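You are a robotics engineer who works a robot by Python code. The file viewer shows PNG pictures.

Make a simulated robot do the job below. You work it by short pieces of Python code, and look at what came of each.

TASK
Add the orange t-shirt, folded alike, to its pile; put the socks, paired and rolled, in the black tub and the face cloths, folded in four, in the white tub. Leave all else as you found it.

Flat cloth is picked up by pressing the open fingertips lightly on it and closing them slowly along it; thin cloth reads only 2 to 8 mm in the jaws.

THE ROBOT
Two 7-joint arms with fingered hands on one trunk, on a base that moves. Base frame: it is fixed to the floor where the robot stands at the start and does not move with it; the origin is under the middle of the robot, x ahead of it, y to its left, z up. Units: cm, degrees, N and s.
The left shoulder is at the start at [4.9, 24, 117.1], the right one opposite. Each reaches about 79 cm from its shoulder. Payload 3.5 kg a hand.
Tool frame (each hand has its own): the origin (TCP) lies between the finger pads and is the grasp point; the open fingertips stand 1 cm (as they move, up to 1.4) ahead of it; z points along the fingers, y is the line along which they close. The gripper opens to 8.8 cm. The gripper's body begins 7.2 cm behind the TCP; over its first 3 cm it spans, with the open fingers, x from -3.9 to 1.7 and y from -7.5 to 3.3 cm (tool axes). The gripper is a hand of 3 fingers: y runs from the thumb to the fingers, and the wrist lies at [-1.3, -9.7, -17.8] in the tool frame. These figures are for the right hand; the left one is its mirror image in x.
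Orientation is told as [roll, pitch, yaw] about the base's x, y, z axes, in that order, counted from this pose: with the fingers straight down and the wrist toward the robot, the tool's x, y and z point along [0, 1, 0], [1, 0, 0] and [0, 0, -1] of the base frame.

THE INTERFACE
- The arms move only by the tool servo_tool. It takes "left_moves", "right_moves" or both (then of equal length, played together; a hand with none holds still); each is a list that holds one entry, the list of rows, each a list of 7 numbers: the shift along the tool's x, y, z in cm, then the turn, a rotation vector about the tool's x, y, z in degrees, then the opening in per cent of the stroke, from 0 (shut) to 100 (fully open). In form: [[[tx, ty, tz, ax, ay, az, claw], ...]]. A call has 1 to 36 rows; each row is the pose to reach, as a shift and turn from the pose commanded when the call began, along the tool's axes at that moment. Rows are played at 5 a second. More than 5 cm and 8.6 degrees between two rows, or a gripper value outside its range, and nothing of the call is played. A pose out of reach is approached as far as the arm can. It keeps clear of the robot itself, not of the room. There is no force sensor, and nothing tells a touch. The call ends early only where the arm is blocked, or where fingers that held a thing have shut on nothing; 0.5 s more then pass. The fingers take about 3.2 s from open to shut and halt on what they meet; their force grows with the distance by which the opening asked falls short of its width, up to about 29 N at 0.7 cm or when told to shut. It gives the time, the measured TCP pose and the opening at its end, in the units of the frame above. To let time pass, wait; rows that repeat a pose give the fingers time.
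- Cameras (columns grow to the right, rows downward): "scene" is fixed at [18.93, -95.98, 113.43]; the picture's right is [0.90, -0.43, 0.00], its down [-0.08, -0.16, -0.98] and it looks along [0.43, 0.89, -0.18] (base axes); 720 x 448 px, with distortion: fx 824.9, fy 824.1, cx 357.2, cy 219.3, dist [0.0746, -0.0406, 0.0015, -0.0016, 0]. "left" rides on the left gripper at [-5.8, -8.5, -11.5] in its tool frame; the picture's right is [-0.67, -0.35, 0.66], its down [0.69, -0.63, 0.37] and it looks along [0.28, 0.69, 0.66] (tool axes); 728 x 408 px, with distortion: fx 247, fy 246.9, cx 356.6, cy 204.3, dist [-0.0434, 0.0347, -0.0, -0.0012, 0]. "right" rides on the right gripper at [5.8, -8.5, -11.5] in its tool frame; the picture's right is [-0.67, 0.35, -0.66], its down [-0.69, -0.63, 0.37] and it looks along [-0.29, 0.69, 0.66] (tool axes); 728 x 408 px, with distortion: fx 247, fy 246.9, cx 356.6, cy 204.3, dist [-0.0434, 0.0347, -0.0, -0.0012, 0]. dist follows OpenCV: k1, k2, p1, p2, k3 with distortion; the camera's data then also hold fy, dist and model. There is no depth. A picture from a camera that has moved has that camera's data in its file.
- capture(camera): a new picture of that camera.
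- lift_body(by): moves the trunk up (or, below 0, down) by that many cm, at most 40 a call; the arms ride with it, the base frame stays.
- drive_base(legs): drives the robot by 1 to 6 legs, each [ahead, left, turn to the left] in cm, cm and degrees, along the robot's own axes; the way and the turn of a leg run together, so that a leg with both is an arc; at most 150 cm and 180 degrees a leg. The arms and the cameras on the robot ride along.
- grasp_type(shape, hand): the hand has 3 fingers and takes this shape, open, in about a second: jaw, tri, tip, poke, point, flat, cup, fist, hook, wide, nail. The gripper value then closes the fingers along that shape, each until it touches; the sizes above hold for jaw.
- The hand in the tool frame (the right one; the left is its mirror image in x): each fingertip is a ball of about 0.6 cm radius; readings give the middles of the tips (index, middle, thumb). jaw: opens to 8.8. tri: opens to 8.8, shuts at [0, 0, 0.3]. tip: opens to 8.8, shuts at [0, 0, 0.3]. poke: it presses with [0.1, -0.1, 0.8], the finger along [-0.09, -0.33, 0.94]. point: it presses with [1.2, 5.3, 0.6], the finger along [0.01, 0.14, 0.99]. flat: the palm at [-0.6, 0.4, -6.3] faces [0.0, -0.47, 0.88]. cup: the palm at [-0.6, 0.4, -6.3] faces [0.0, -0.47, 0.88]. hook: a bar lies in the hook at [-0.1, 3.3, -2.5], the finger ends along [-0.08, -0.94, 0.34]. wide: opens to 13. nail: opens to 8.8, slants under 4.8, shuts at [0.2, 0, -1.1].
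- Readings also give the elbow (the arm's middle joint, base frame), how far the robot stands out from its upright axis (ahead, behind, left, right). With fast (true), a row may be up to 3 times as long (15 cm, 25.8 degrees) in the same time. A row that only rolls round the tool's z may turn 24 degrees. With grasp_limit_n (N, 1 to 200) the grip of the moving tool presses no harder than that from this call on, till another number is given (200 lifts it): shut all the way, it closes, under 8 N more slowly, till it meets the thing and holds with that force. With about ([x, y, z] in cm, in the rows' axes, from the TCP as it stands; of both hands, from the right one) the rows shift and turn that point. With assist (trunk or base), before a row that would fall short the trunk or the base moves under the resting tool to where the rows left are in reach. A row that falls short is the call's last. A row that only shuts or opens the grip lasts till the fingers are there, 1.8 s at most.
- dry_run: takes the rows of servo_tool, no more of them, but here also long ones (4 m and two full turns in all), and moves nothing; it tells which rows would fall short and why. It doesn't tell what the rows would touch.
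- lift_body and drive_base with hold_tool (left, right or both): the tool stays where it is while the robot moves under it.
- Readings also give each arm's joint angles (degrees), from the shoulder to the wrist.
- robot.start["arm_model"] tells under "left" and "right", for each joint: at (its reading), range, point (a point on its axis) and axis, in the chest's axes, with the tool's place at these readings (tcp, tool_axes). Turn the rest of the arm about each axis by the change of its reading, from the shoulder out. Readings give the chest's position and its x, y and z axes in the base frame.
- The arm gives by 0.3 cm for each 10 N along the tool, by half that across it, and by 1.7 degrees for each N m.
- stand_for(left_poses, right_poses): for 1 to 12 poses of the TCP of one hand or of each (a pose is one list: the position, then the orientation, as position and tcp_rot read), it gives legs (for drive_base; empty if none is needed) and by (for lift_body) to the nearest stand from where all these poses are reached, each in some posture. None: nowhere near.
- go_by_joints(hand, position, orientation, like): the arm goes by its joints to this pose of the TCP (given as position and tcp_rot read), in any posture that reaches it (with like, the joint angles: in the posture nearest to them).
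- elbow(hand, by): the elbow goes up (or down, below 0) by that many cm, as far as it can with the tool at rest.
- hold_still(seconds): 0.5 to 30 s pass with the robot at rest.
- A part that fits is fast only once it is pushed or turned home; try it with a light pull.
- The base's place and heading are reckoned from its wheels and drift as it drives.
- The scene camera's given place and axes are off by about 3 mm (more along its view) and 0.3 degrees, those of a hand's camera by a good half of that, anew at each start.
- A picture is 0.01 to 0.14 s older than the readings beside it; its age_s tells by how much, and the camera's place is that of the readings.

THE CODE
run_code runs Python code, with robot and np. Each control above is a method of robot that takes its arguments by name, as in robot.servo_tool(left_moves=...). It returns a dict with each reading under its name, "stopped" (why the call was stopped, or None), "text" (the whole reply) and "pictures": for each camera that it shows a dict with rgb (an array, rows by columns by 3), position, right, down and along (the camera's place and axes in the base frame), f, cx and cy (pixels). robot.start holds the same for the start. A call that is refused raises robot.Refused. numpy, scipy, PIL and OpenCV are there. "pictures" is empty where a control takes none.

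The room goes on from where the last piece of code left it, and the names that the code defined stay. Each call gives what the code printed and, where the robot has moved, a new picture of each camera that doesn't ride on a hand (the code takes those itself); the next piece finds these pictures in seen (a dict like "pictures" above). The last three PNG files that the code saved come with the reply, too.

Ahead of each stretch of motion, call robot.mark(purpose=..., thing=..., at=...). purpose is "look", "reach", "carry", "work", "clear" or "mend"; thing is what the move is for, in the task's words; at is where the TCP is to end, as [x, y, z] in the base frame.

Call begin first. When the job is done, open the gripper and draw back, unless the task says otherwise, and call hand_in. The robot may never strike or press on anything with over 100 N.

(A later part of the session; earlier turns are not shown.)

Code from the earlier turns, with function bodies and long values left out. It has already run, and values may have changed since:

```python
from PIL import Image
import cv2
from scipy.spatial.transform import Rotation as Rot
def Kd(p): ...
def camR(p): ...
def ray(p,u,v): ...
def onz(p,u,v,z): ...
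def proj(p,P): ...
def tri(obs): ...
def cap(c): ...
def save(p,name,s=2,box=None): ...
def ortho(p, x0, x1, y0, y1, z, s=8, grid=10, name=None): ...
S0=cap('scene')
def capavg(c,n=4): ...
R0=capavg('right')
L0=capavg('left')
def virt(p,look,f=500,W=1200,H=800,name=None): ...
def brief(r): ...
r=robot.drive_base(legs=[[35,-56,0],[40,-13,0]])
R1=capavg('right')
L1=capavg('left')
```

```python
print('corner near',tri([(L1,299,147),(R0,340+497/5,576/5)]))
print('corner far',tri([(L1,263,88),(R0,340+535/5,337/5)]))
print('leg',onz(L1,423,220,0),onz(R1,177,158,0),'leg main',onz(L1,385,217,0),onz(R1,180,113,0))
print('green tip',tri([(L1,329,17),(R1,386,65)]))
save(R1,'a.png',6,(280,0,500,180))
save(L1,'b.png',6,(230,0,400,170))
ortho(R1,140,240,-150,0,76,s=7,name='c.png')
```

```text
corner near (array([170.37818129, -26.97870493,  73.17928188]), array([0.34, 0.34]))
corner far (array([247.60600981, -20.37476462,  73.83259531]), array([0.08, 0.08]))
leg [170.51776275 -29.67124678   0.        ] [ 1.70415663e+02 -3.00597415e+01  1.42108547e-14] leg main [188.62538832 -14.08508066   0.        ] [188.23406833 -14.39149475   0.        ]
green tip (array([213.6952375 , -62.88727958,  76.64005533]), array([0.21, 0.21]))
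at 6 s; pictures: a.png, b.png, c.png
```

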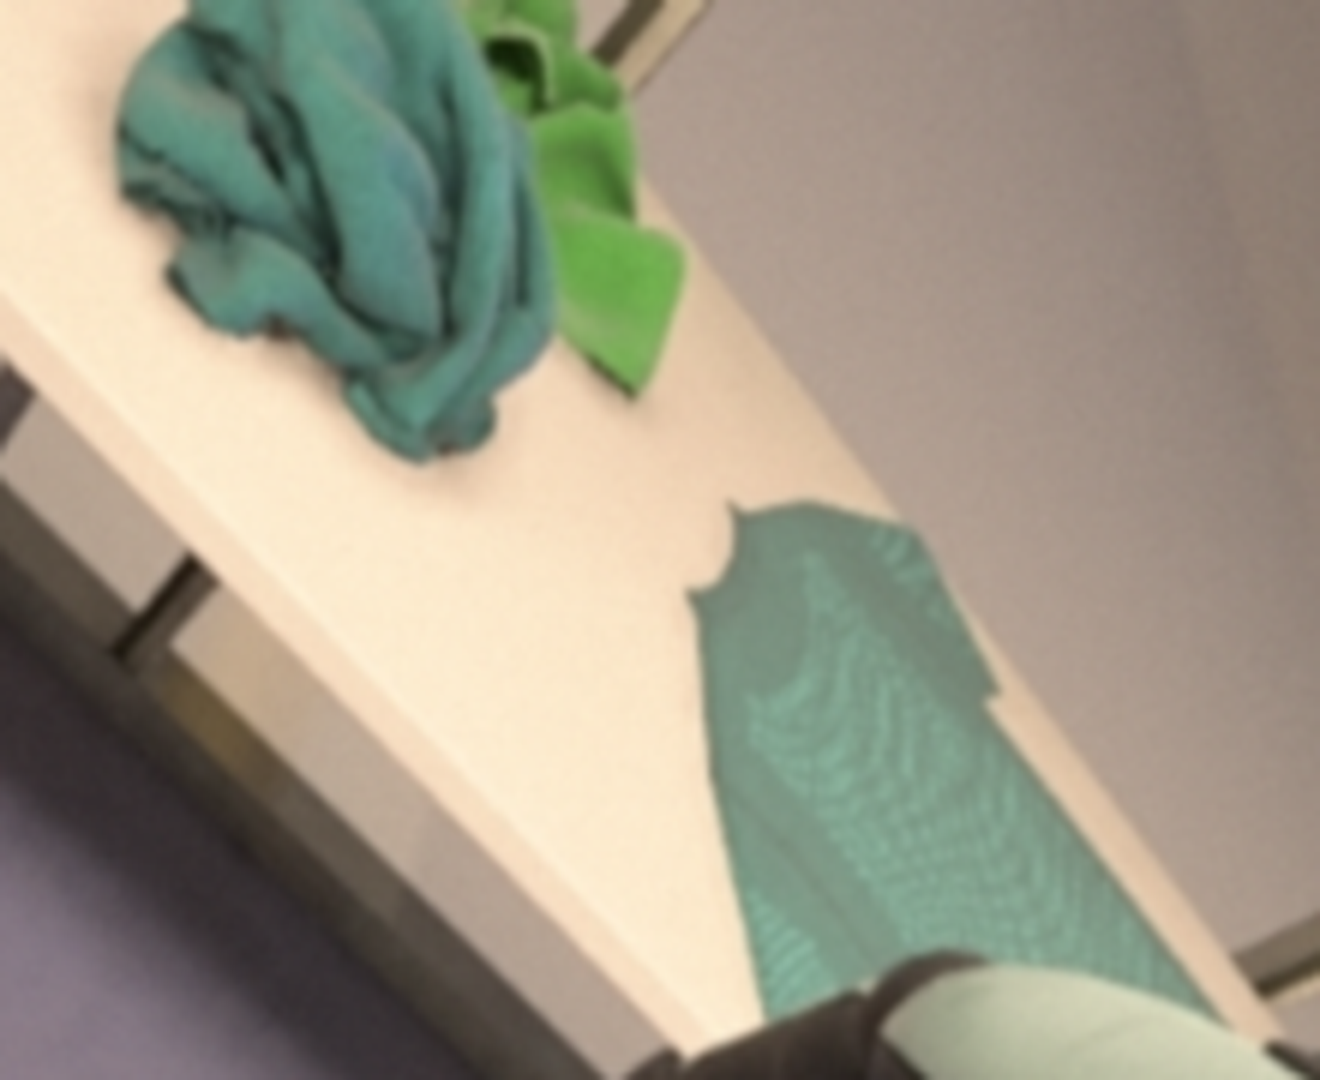

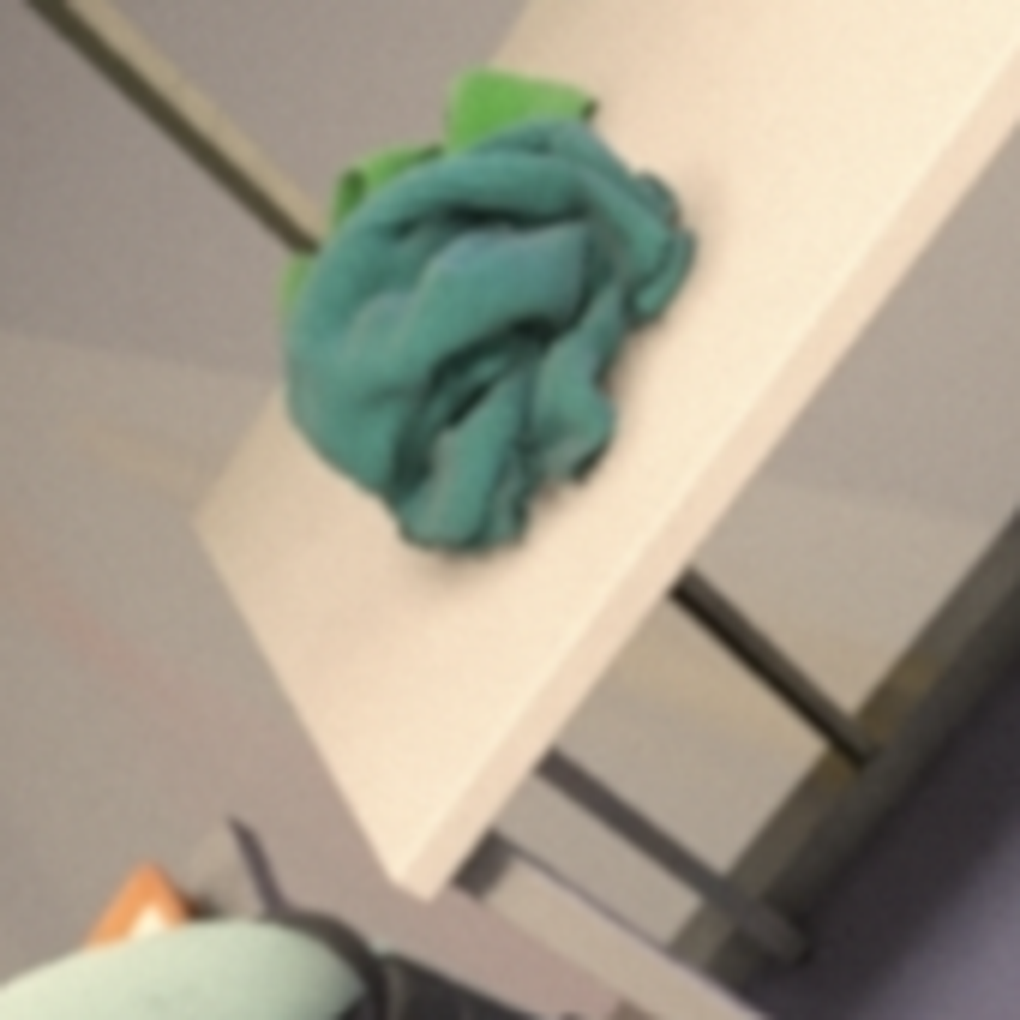

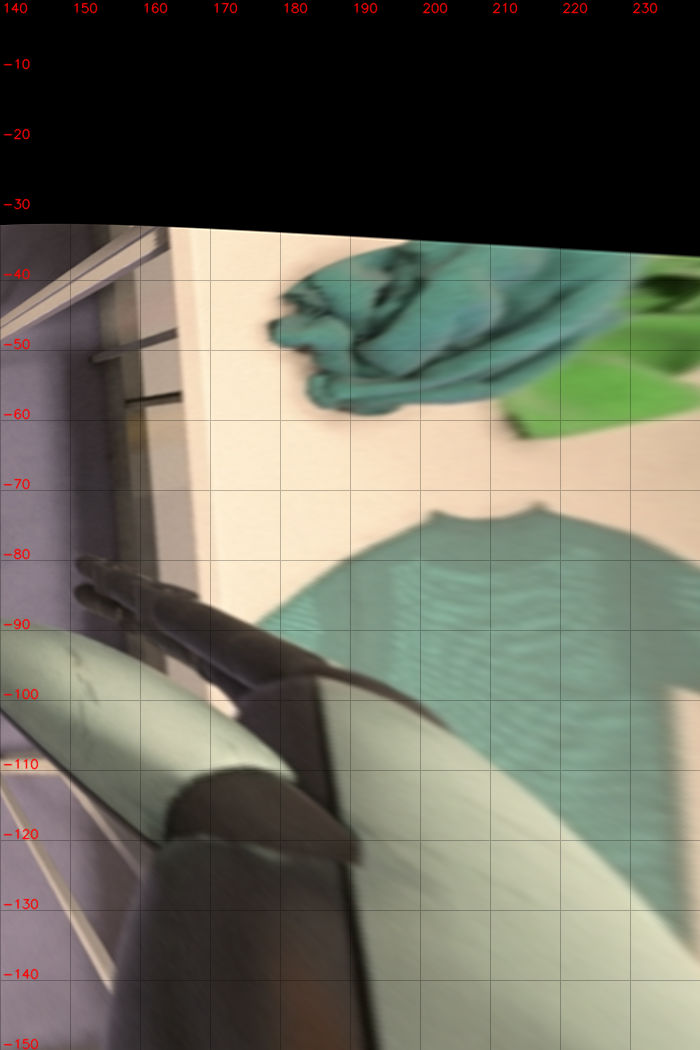

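```python
st=r
def leg_to(x,y,h,cur=None):
    x0,y0,h0=cur if cur is not None else st['robot x, y, heading']
    th=np.radians((h-h0+180)%360-180); a=np.radians(h0)
    d=np.array([[np.cos(a),np.sin(a)],[-np.sin(a),np.cos(a)]])@np.array([x-x0,y-y0])
    if abs(th)>1e-4:
        V=np.array([[np.sin(th),-(1-np.cos(th))],[1-np.cos(th),np.sin(th)]])/th
        d=np.linalg.solve(V,d)
    return [float(d[0]),float(d[1]),float(np.degrees(th))]
robot.mark(purpose='look',thing='the pile of folded t-shirts',at=[158,-26,100])
st=robot.drive_base(legs=[leg_to(130,-62,52)])
print(st['text'])
R2=capavg('right');L2=capavg('left')
save(R2,'a.png');save(L2,'b.png')
```

```text
time: 10.0
left_position: [130.06, -15.25, 93.15]
left_tcp_rot: [0.0, 0.2, 51.0]
left_grip_width: 8.76
left_shape: jaw
left_fingertips: [[-0.47, 4.86, 0.22], [0.88, 5.04, 0.35], [0.02, -4.99, 0.08]]
left_joint angles: [17.2, -5.8, 25.3, 144.0, 116.4, 156.9, 93.1]
left_elbow: [120.8, -39.0, 87.9]
right_position: [158.75, -25.43, 100.07]
right_tcp_rot: [-0.2, 0.3, 50.9]
right_grip_width: 8.76
right_shape: jaw
right_fingertips: [[0.49, 4.88, 0.22], [-0.9, 4.93, 0.35], [-0.02, -4.99, 0.09]]
right_joint angles: [115.7, 36.4, -100.4, 111.0, -137.5, 82.0, -96.2]
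right_elbow: [172.0, -52.2, 130.4]
trunk travel left (down, up): [-25.0, 20.4]
robot x, y, heading: [129.89, -62.33, 51.1]
stands out: [53.0, 26.0, 35.0, 33.0]
chest position: [130.13, -61.75, 117.42]
chest axes: [[0.6249, 0.7722, -0.1147], [-0.7774, 0.629, -0.0003], [0.0719, 0.0894, 0.9934]]
at 10 s; pictures: scene, a.png, b.png
```

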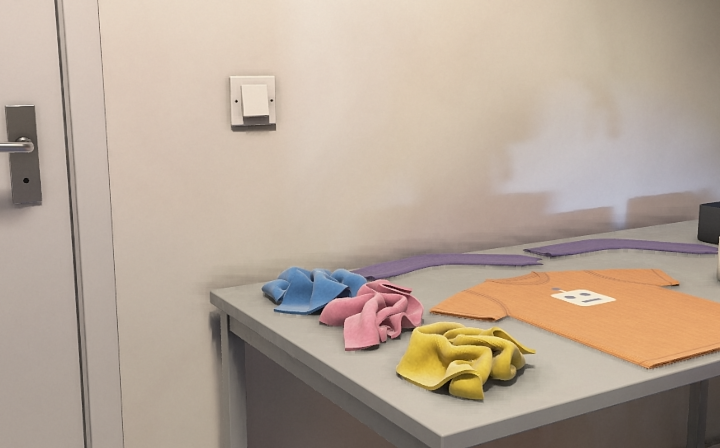

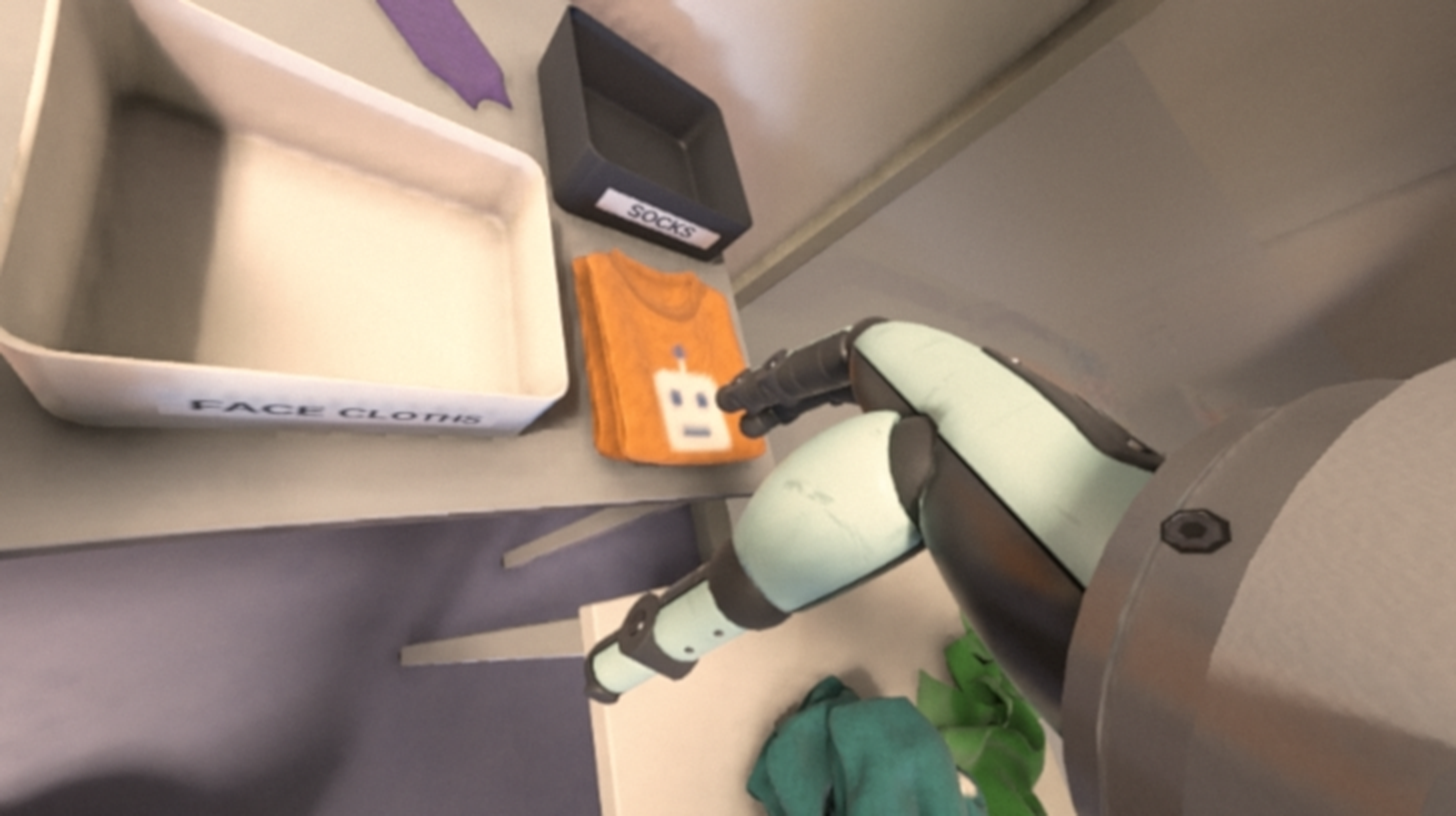

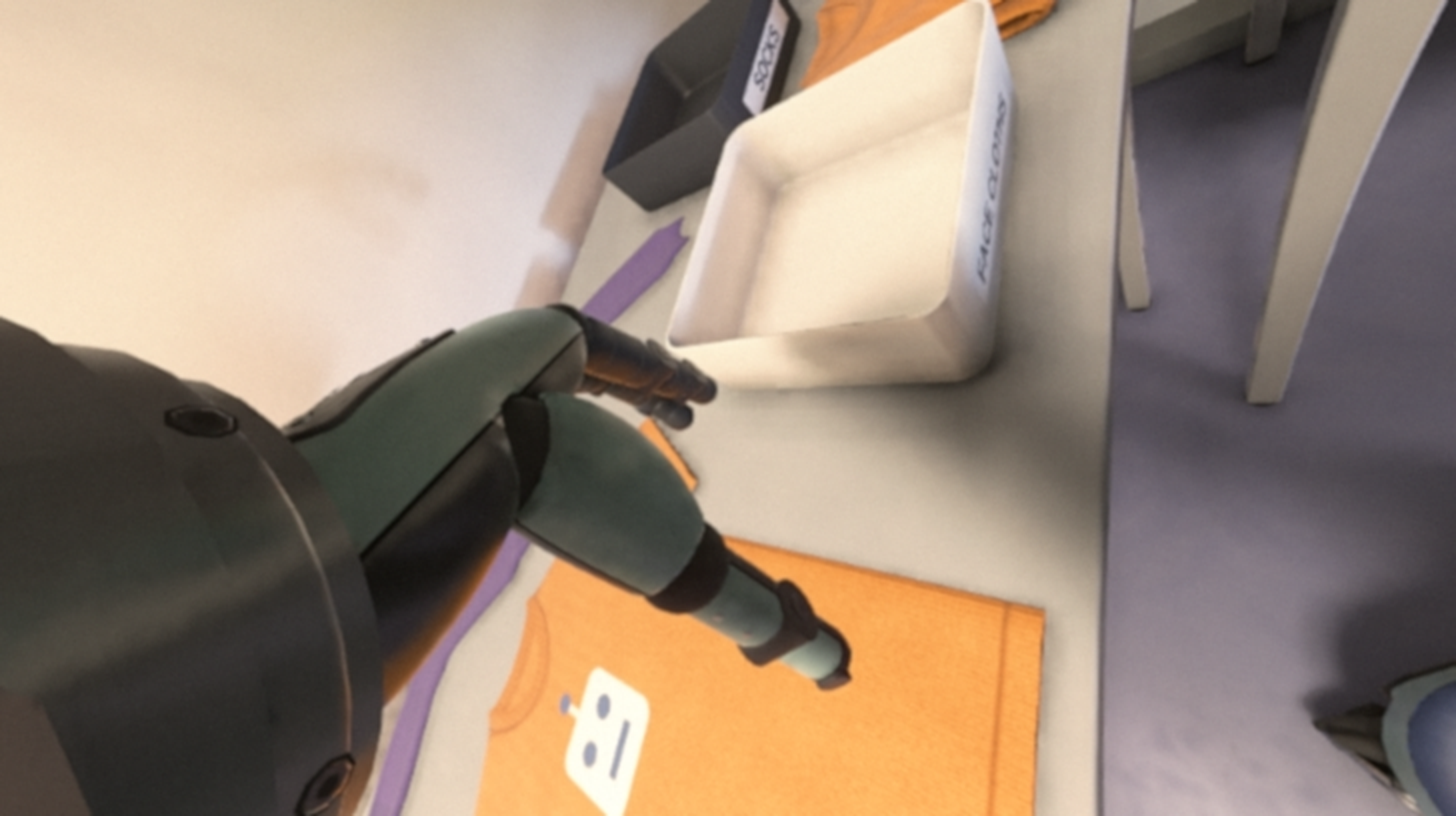

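```python
TA=np.radians(5.07); TO=np.array([61.9,-27.2,0.])
TR=Rot.from_euler('z',TA).as_matrix()
def T2B(p): return np.asarray(p,float)@TR.T+TO
def B2T(p): return (np.asarray(p,float)-TO)@TR
def toT(p):
    q=dict(p); q['position']=B2T(p['position'])
    for k in ['right','down','along']: q[k]=np.array(p[k])@TR
    return q
R2t,L2t,R0t,L0t,S0t,R1t,L1t=map(toT,(R2,L2,R0,L0,S0,R1,L1))
save(R2,'a.png',8,(270,110,400,245))
a=ortho(R2t,70,140,-5,70,79,s=14,grid=5,name='b.png')
save(R2,'c.png',7,(360,295,540,408))
print('pile corner',tri([(R2t,299,226),(L2t,527,5)]))
print('white rim FR',tri([(R2t,283,196),(L2t,492,0)]))
print('white rim BR',tri([(R2t,268,80),(L2t,370,62)]))
print('white rim FL',tri([(R2t,3,168),(L2t,468,154)]))
print('black rim BL',tri([(R2t,285.5,3),(L2t,302,87)]))
print('sock tip',tri([(R2t,255.5,53.5),(L2t,341.5,109)]), tri([(R2t,237,54),(L2t,344,120)]))
```

```text
pile corner (array([108.18682887,   1.88324142,  76.65819053]), array([0.12, 0.12]))
white rim FR (array([102.21455899,   4.00441489,  83.4886979 ]), array([0.12, 0.12]))
white rim BR (array([101.37571962,  22.25110525,  84.92172741]), array([0.29, 0.29]))
white rim FL (array([80.89193209,  4.35001846, 83.76759397]), array([0.03, 0.03]))
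black rim BL (array([108.34747438,  47.52433687,  83.7080172 ]), array([0.09, 0.09]))
sock tip (array([104.409974  ,  39.21609884,  75.99108678]), array([0.01, 0.01])) (array([100.82635276,  37.27355254,  75.62698507]), array([0.06, 0.06]))
at 10 s; pictures: a.png, b.png, c.png
```

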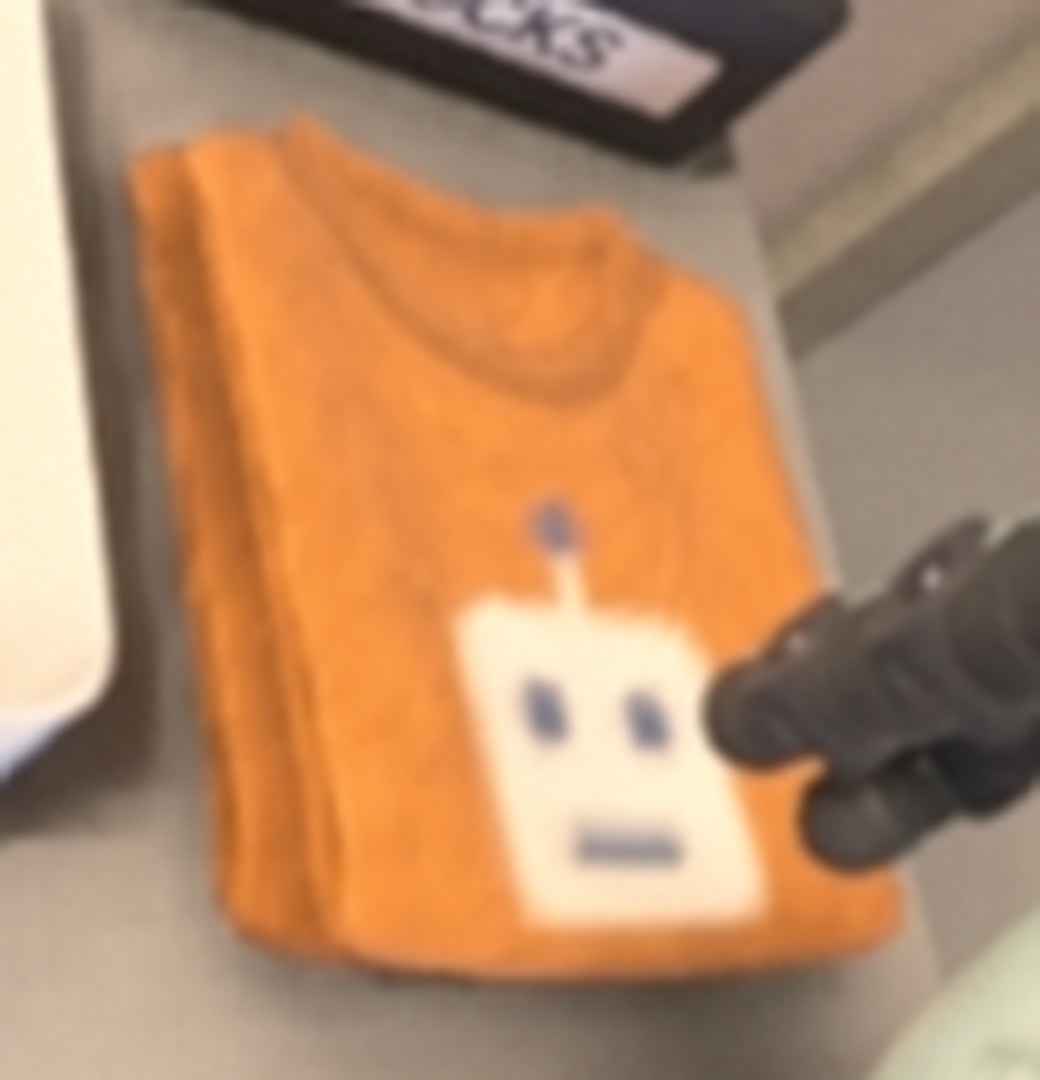

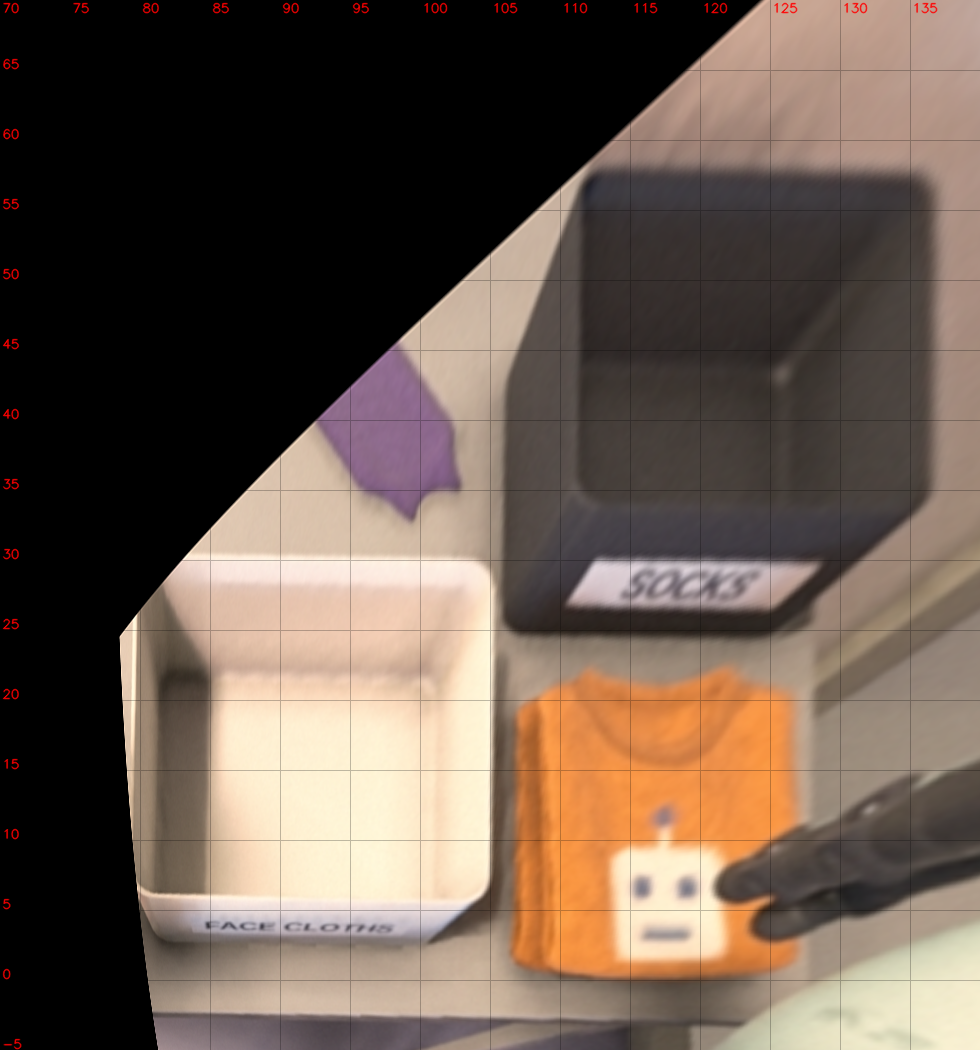

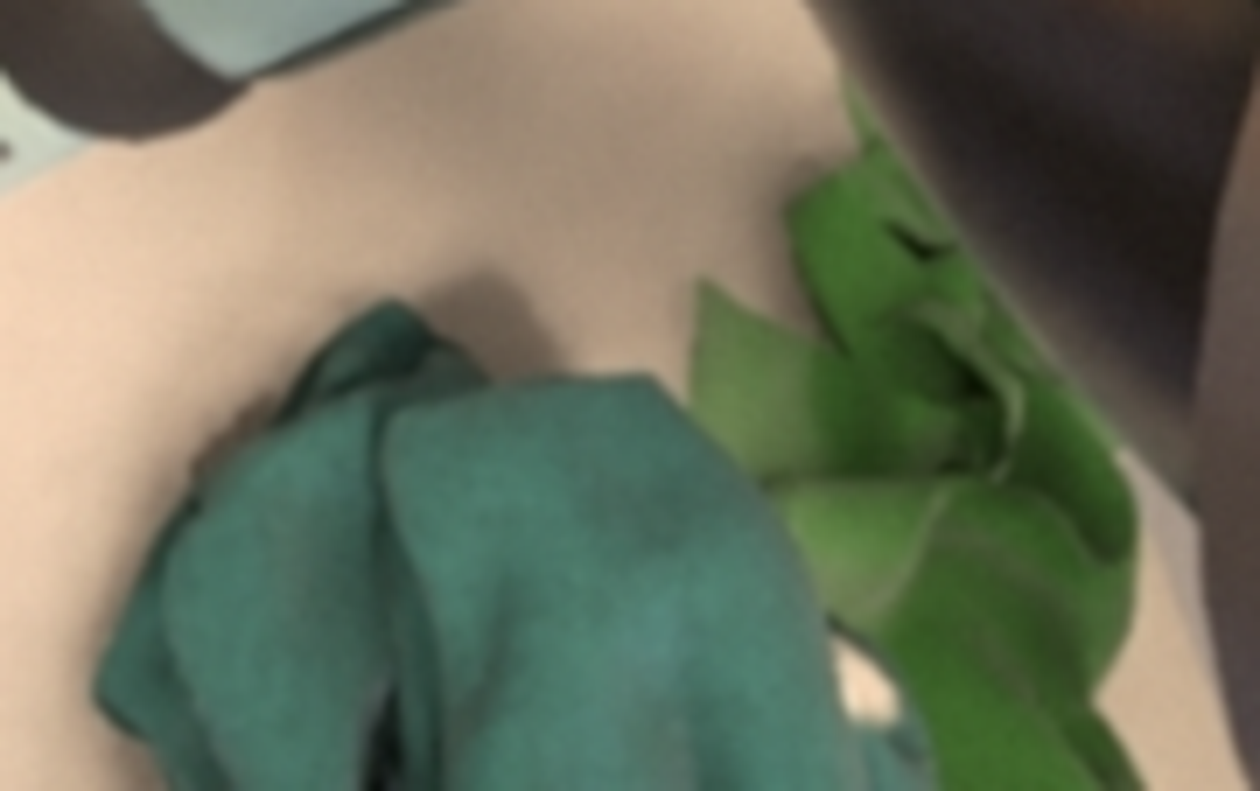

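```python
R_DOWN=np.array([[0,1,0],[1,0,0],[0,0,-1.]]).T  # columns tool x,y,z
def rpy2R(rpy): return Rot.from_euler('xyz',rpy,degrees=True).as_matrix()@R_DOWN
def R2rpy(R): return Rot.from_matrix(R@R_DOWN.T).as_euler('xyz',degrees=True)
# check convention with camera
Rr=rpy2R(st['right_tcp_rot']); print(np.array(st['right_position'])+Rr@[5.8,-8.5,-11.5],R2['position'])
def poseB(pT,yaw=0,pitch=0,roll=0):
    R=TR@rpy2R([roll,pitch,90+yaw])
    return list(map(float,T2B(pT)))+list(map(float,R2rpy(R)))
for vv in [44,55,62]:
    q=robot.stand_for(left_poses=[poseB([36,vv,77]),poseB([36,46,120]),poseB([36,5,77])],right_poses=[poseB([64,vv,77]),poseB([64,46,120]),poseB([64,5,77])])
    print(q['text'])
ortho(S0t,0,110,-5,70,76.3,s=12,grid=5,name='a.png')
ortho(L2t,0,110,-5,70,76.3,s=12,grid=5,name='b.png')
ortho(R0t,0,110,-5,70,76.3,s=12,grid=5,name='c.png')
print(B2T([st['robot x, y, heading'][0],st['robot x, y, heading'][1],0]))
```

```text
[148.89504311 -28.29644376 111.59403249] [148.98 -28.38 111.68]
legs: None
by: None
legs: None
by: None
legs: None
by: None
[ 64.61945233 -41.00101683   0.        ]
at 10 s; pictures: scene, a.png, b.png, c.png
```

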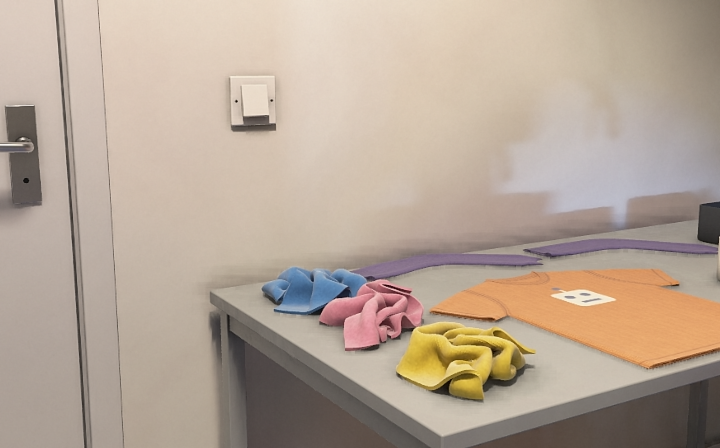

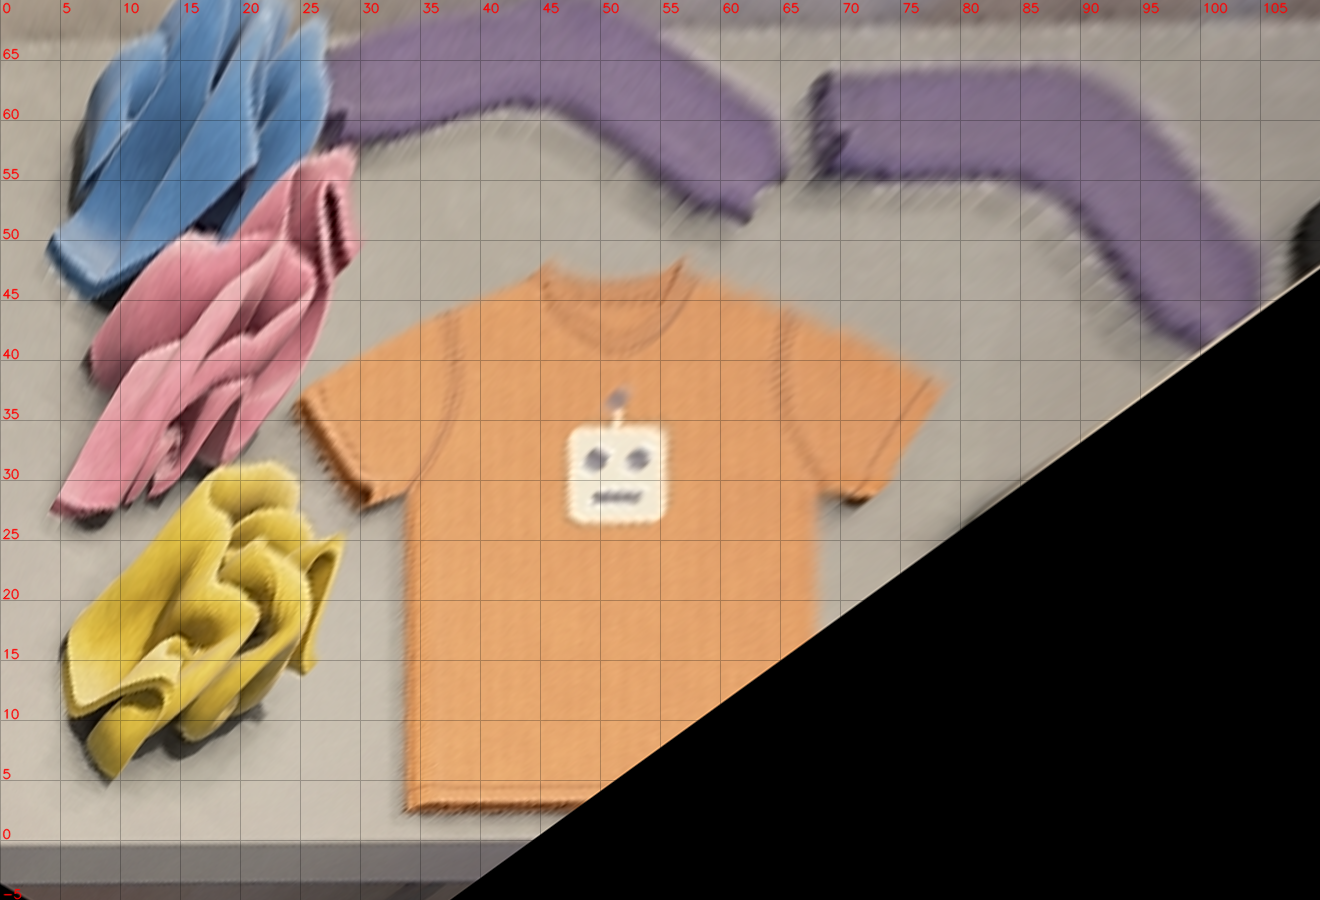

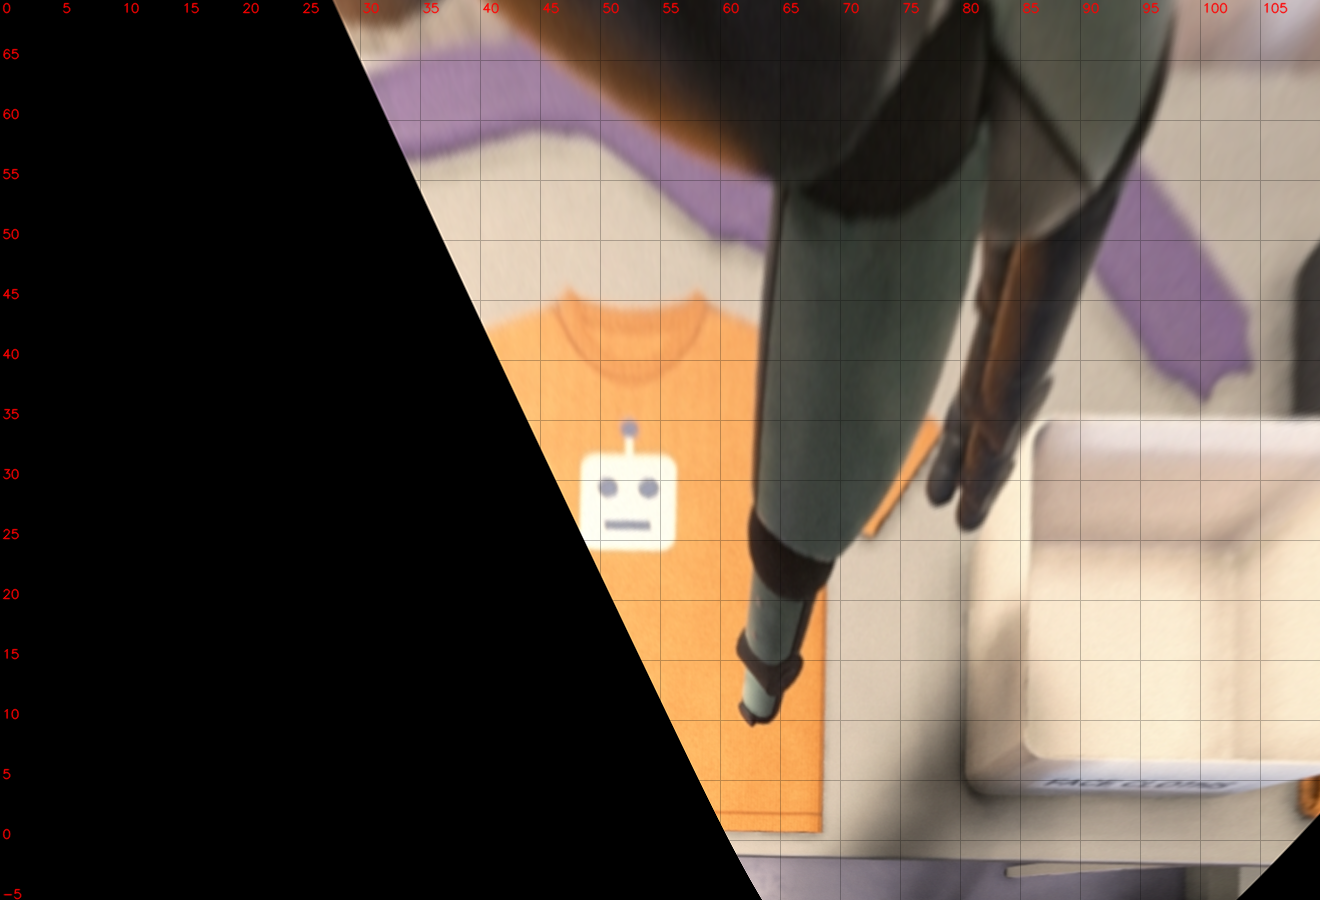

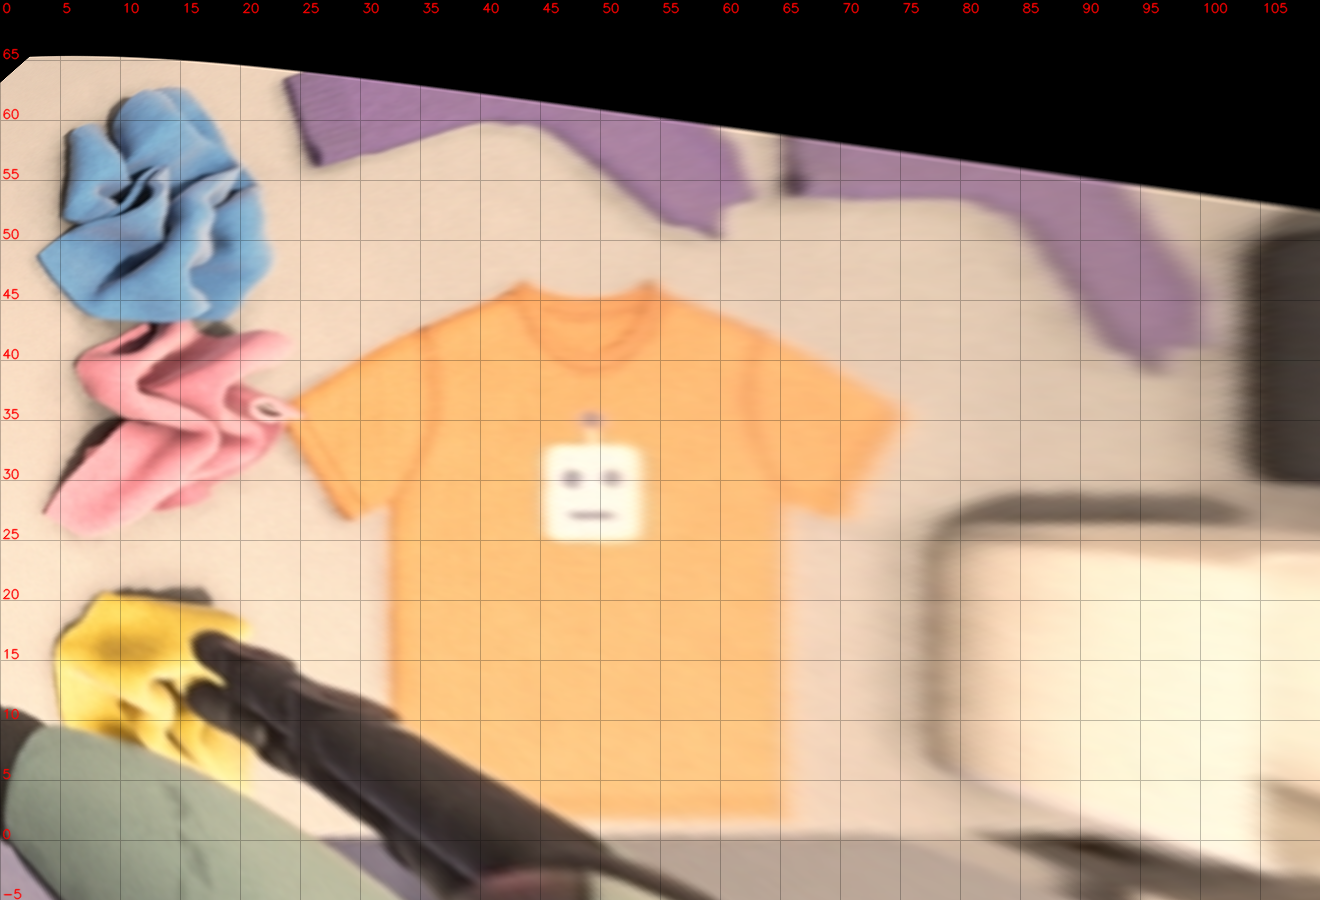

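```python
AM=robot.start['arm_model']
from scipy.optimize import least_squares
def rodr(a,t):
    x,y,z=a; K=np.array([[0,-z,y],[z,0,-x],[-y,x,0]]); return np.eye(3)+np.sin(t)*K+(1-np.cos(t))*K@K
AMn={h:{k:np.array(v,float) for k,v in AM[h].items()} for h in AM}
for h in AMn: AMn[h]['axis']/=np.linalg.norm(AMn[h]['axis'],axis=1)[:,None]
def fk(h,q,full=False):
    m=AMn[h]; R=np.eye(3); t=np.zeros(3); pts=[];axs=[]
    for i in range(7):
        pts.append(R@m['point'][i]+t); axs.append(R@m['axis'][i])
        Ri=rodr(m['axis'][i],np.radians(q[i]-m['at'][i])); ti=m['point'][i]-Ri@m['point'][i]
        t=R@ti+t; R=R@Ri
    p=R@m['tcp']+t; Rt=R@m['tool_axes'].T
    return (p,Rt,np.array(pts),np.array(axs)) if full else (p,Rt)
def ik(h,p,R,q0,iters=80,margin=2):
    m=AMn[h]; lo=m['range'][:,0]+margin; hi=m['range'][:,1]-margin; q=np.clip(np.array(q0,float),lo,hi)
    for _ in range(iters):
        pc,Rc,pts,axs=fk(h,q,True)
        e=np.r_[p-pc,20*Rot.from_matrix(R@Rc.T).as_rotvec()]
        if np.linalg.norm(e)<0.03: break
        J=np.vstack([np.cross(axs,pc-pts).T,20*axs.T])
        free=np.ones(7,bool)
        for k in range(3):
            Jf=J*free
            dq=np.degrees(Jf.T@np.linalg.solve(Jf@Jf.T+4*np.eye(6),e))
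            viol=((q+dq<lo)&(q<=lo+1e-6))|((q+dq>hi)&(q>=hi-1e-6))
            if not (viol&free).any(): break
            free&=~viol
        mx=np.abs(dq).max()
        if mx>15: dq*=15/mx
        q=np.clip(q+dq,lo,hi)
    return q,np.linalg.norm(e)
for h in AMn:
    p,R,pts,axs=fk(h,AMn[h]['at'],True)
    print(np.linalg.norm(pts[3]-pts[1]),np.linalg.norm(pts[5]-pts[3]),np.linalg.norm(p-pts[5]))
def tq(l,r=None):
    q=robot.stand_for(left_poses=l,right_poses=r) if r else robot.stand_for(left_poses=l)
    return q['text'].replace('\n',' ')
def basepose_after(legs,cur=None):
    x,y,h=cur if cur is not None else st['robot x, y, heading']
    for a,l,t in legs:
        th=np.radians(t); V=np.eye(2) if abs(th)<1e-6 else np.array([[np.sin(th),-(1-np.cos(th))],[1-np.cos(th),np.sin(th)]])/th
        d=V@[a,l]; c,s=np.cos(np.radians(h)),np.sin(np.radians(h))
        x+=c*d[0]-s*d[1]; y+=s*d[0]+c*d[1]; h+=t
    p=B2T([x,y,0]); return np.round([p[0],p[1],h-np.degrees(TA)],1)
for P in [[36,44,77],[36,46,120],[36,5,77],[50,60,77]]:
    q=robot.stand_for(left_poses=[poseB(P)],right_poses=[poseB([P[0]+28,P[1],P[2]])])
    print(P,q['legs'],q['by'],basepose_after(q['legs']) if q['legs'] is not None else None)
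```

```text
30.25033884107747 28.735707751854665 20.292284247959863
30.246047675688136 28.72996519315678 20.287123995283313
[36, 44, 77] [[7.5, 22.5, 0.0], [0.0, 0.0, 30.0]] -20.0 [ 53.6 -20.   76. ]
[36, 46, 120] [[7.5, 30.0, 0.0], [0.0, 0.0, 30.0]] -10.0 [ 48.2 -14.8  76. ]
[36, 5, 77] [[0.0, 15.0, 0.0]] 0.0 [ 53.8 -30.6  46. ]
[50, 60, 77] None None None
at 10 s; pictures: scene
```

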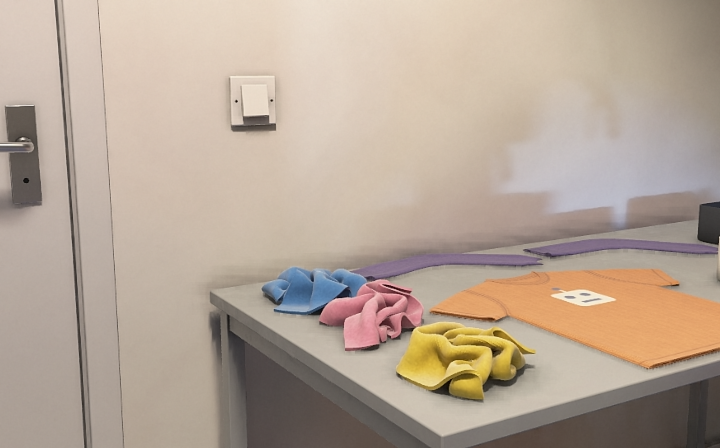

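```python
def legT(u,v,h,cur=None):
    p=T2B([u,v,0]); return leg_to(p[0],p[1],h+np.degrees(TA),cur)
robot.mark(purpose='reach',thing='orange t-shirt',at=list(map(float,T2B([52,16,100]))))
st=robot.drive_base(legs=[legT(52,-30,89.5)])
print(st['text'])
R3=capavg('right');L3=capavg('left')
save(R3,'a.png');save(L3,'b.png')
a=ortho(toT(R3),0,110,-5,70,76.3,s=8,grid=5); b=ortho(toT(L3),0,110,-5,70,76.3,s=8,grid=5)
Image.fromarray(np.vstack([a,b])).save('c.png')
```

```text
time: 12.6
left_position: [84.62, -18.05, 93.23]
left_tcp_rot: [0.0, 0.1, 94.3]
left_grip_width: 8.76
left_shape: jaw
left_fingertips: [[-0.47, 4.86, 0.22], [0.88, 5.04, 0.35], [0.02, -4.99, 0.08]]
left_joint angles: [17.2, -5.8, 25.3, 144.1, 116.4, 157.0, 93.1]
left_elbow: [94.1, -41.6, 87.9]
right_position: [112.48, -5.78, 100.16]
right_tcp_rot: [-0.1, 0.2, 94.2]
right_grip_width: 8.76
right_shape: jaw
right_fingertips: [[0.49, 4.88, 0.22], [-0.9, 4.93, 0.35], [-0.02, -4.99, 0.09]]
right_joint angles: [115.7, 36.4, -100.4, 111.0, -137.5, 82.1, -96.1]
right_elbow: [140.4, -16.1, 130.4]
trunk travel left (down, up): [-25.0, 20.4]
robot x, y, heading: [116.39, -52.49, 94.5]
stands out: [53.0, 26.0, 35.0, 33.0]
chest position: [116.58, -51.84, 117.42]
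chest axes: [[-0.0752, 0.9907, -0.1135], [-0.9971, -0.0757, 0.0005], [-0.0081, 0.1132, 0.9935]]
at 13 s; pictures: scene, a.png, b.png, c.png
```

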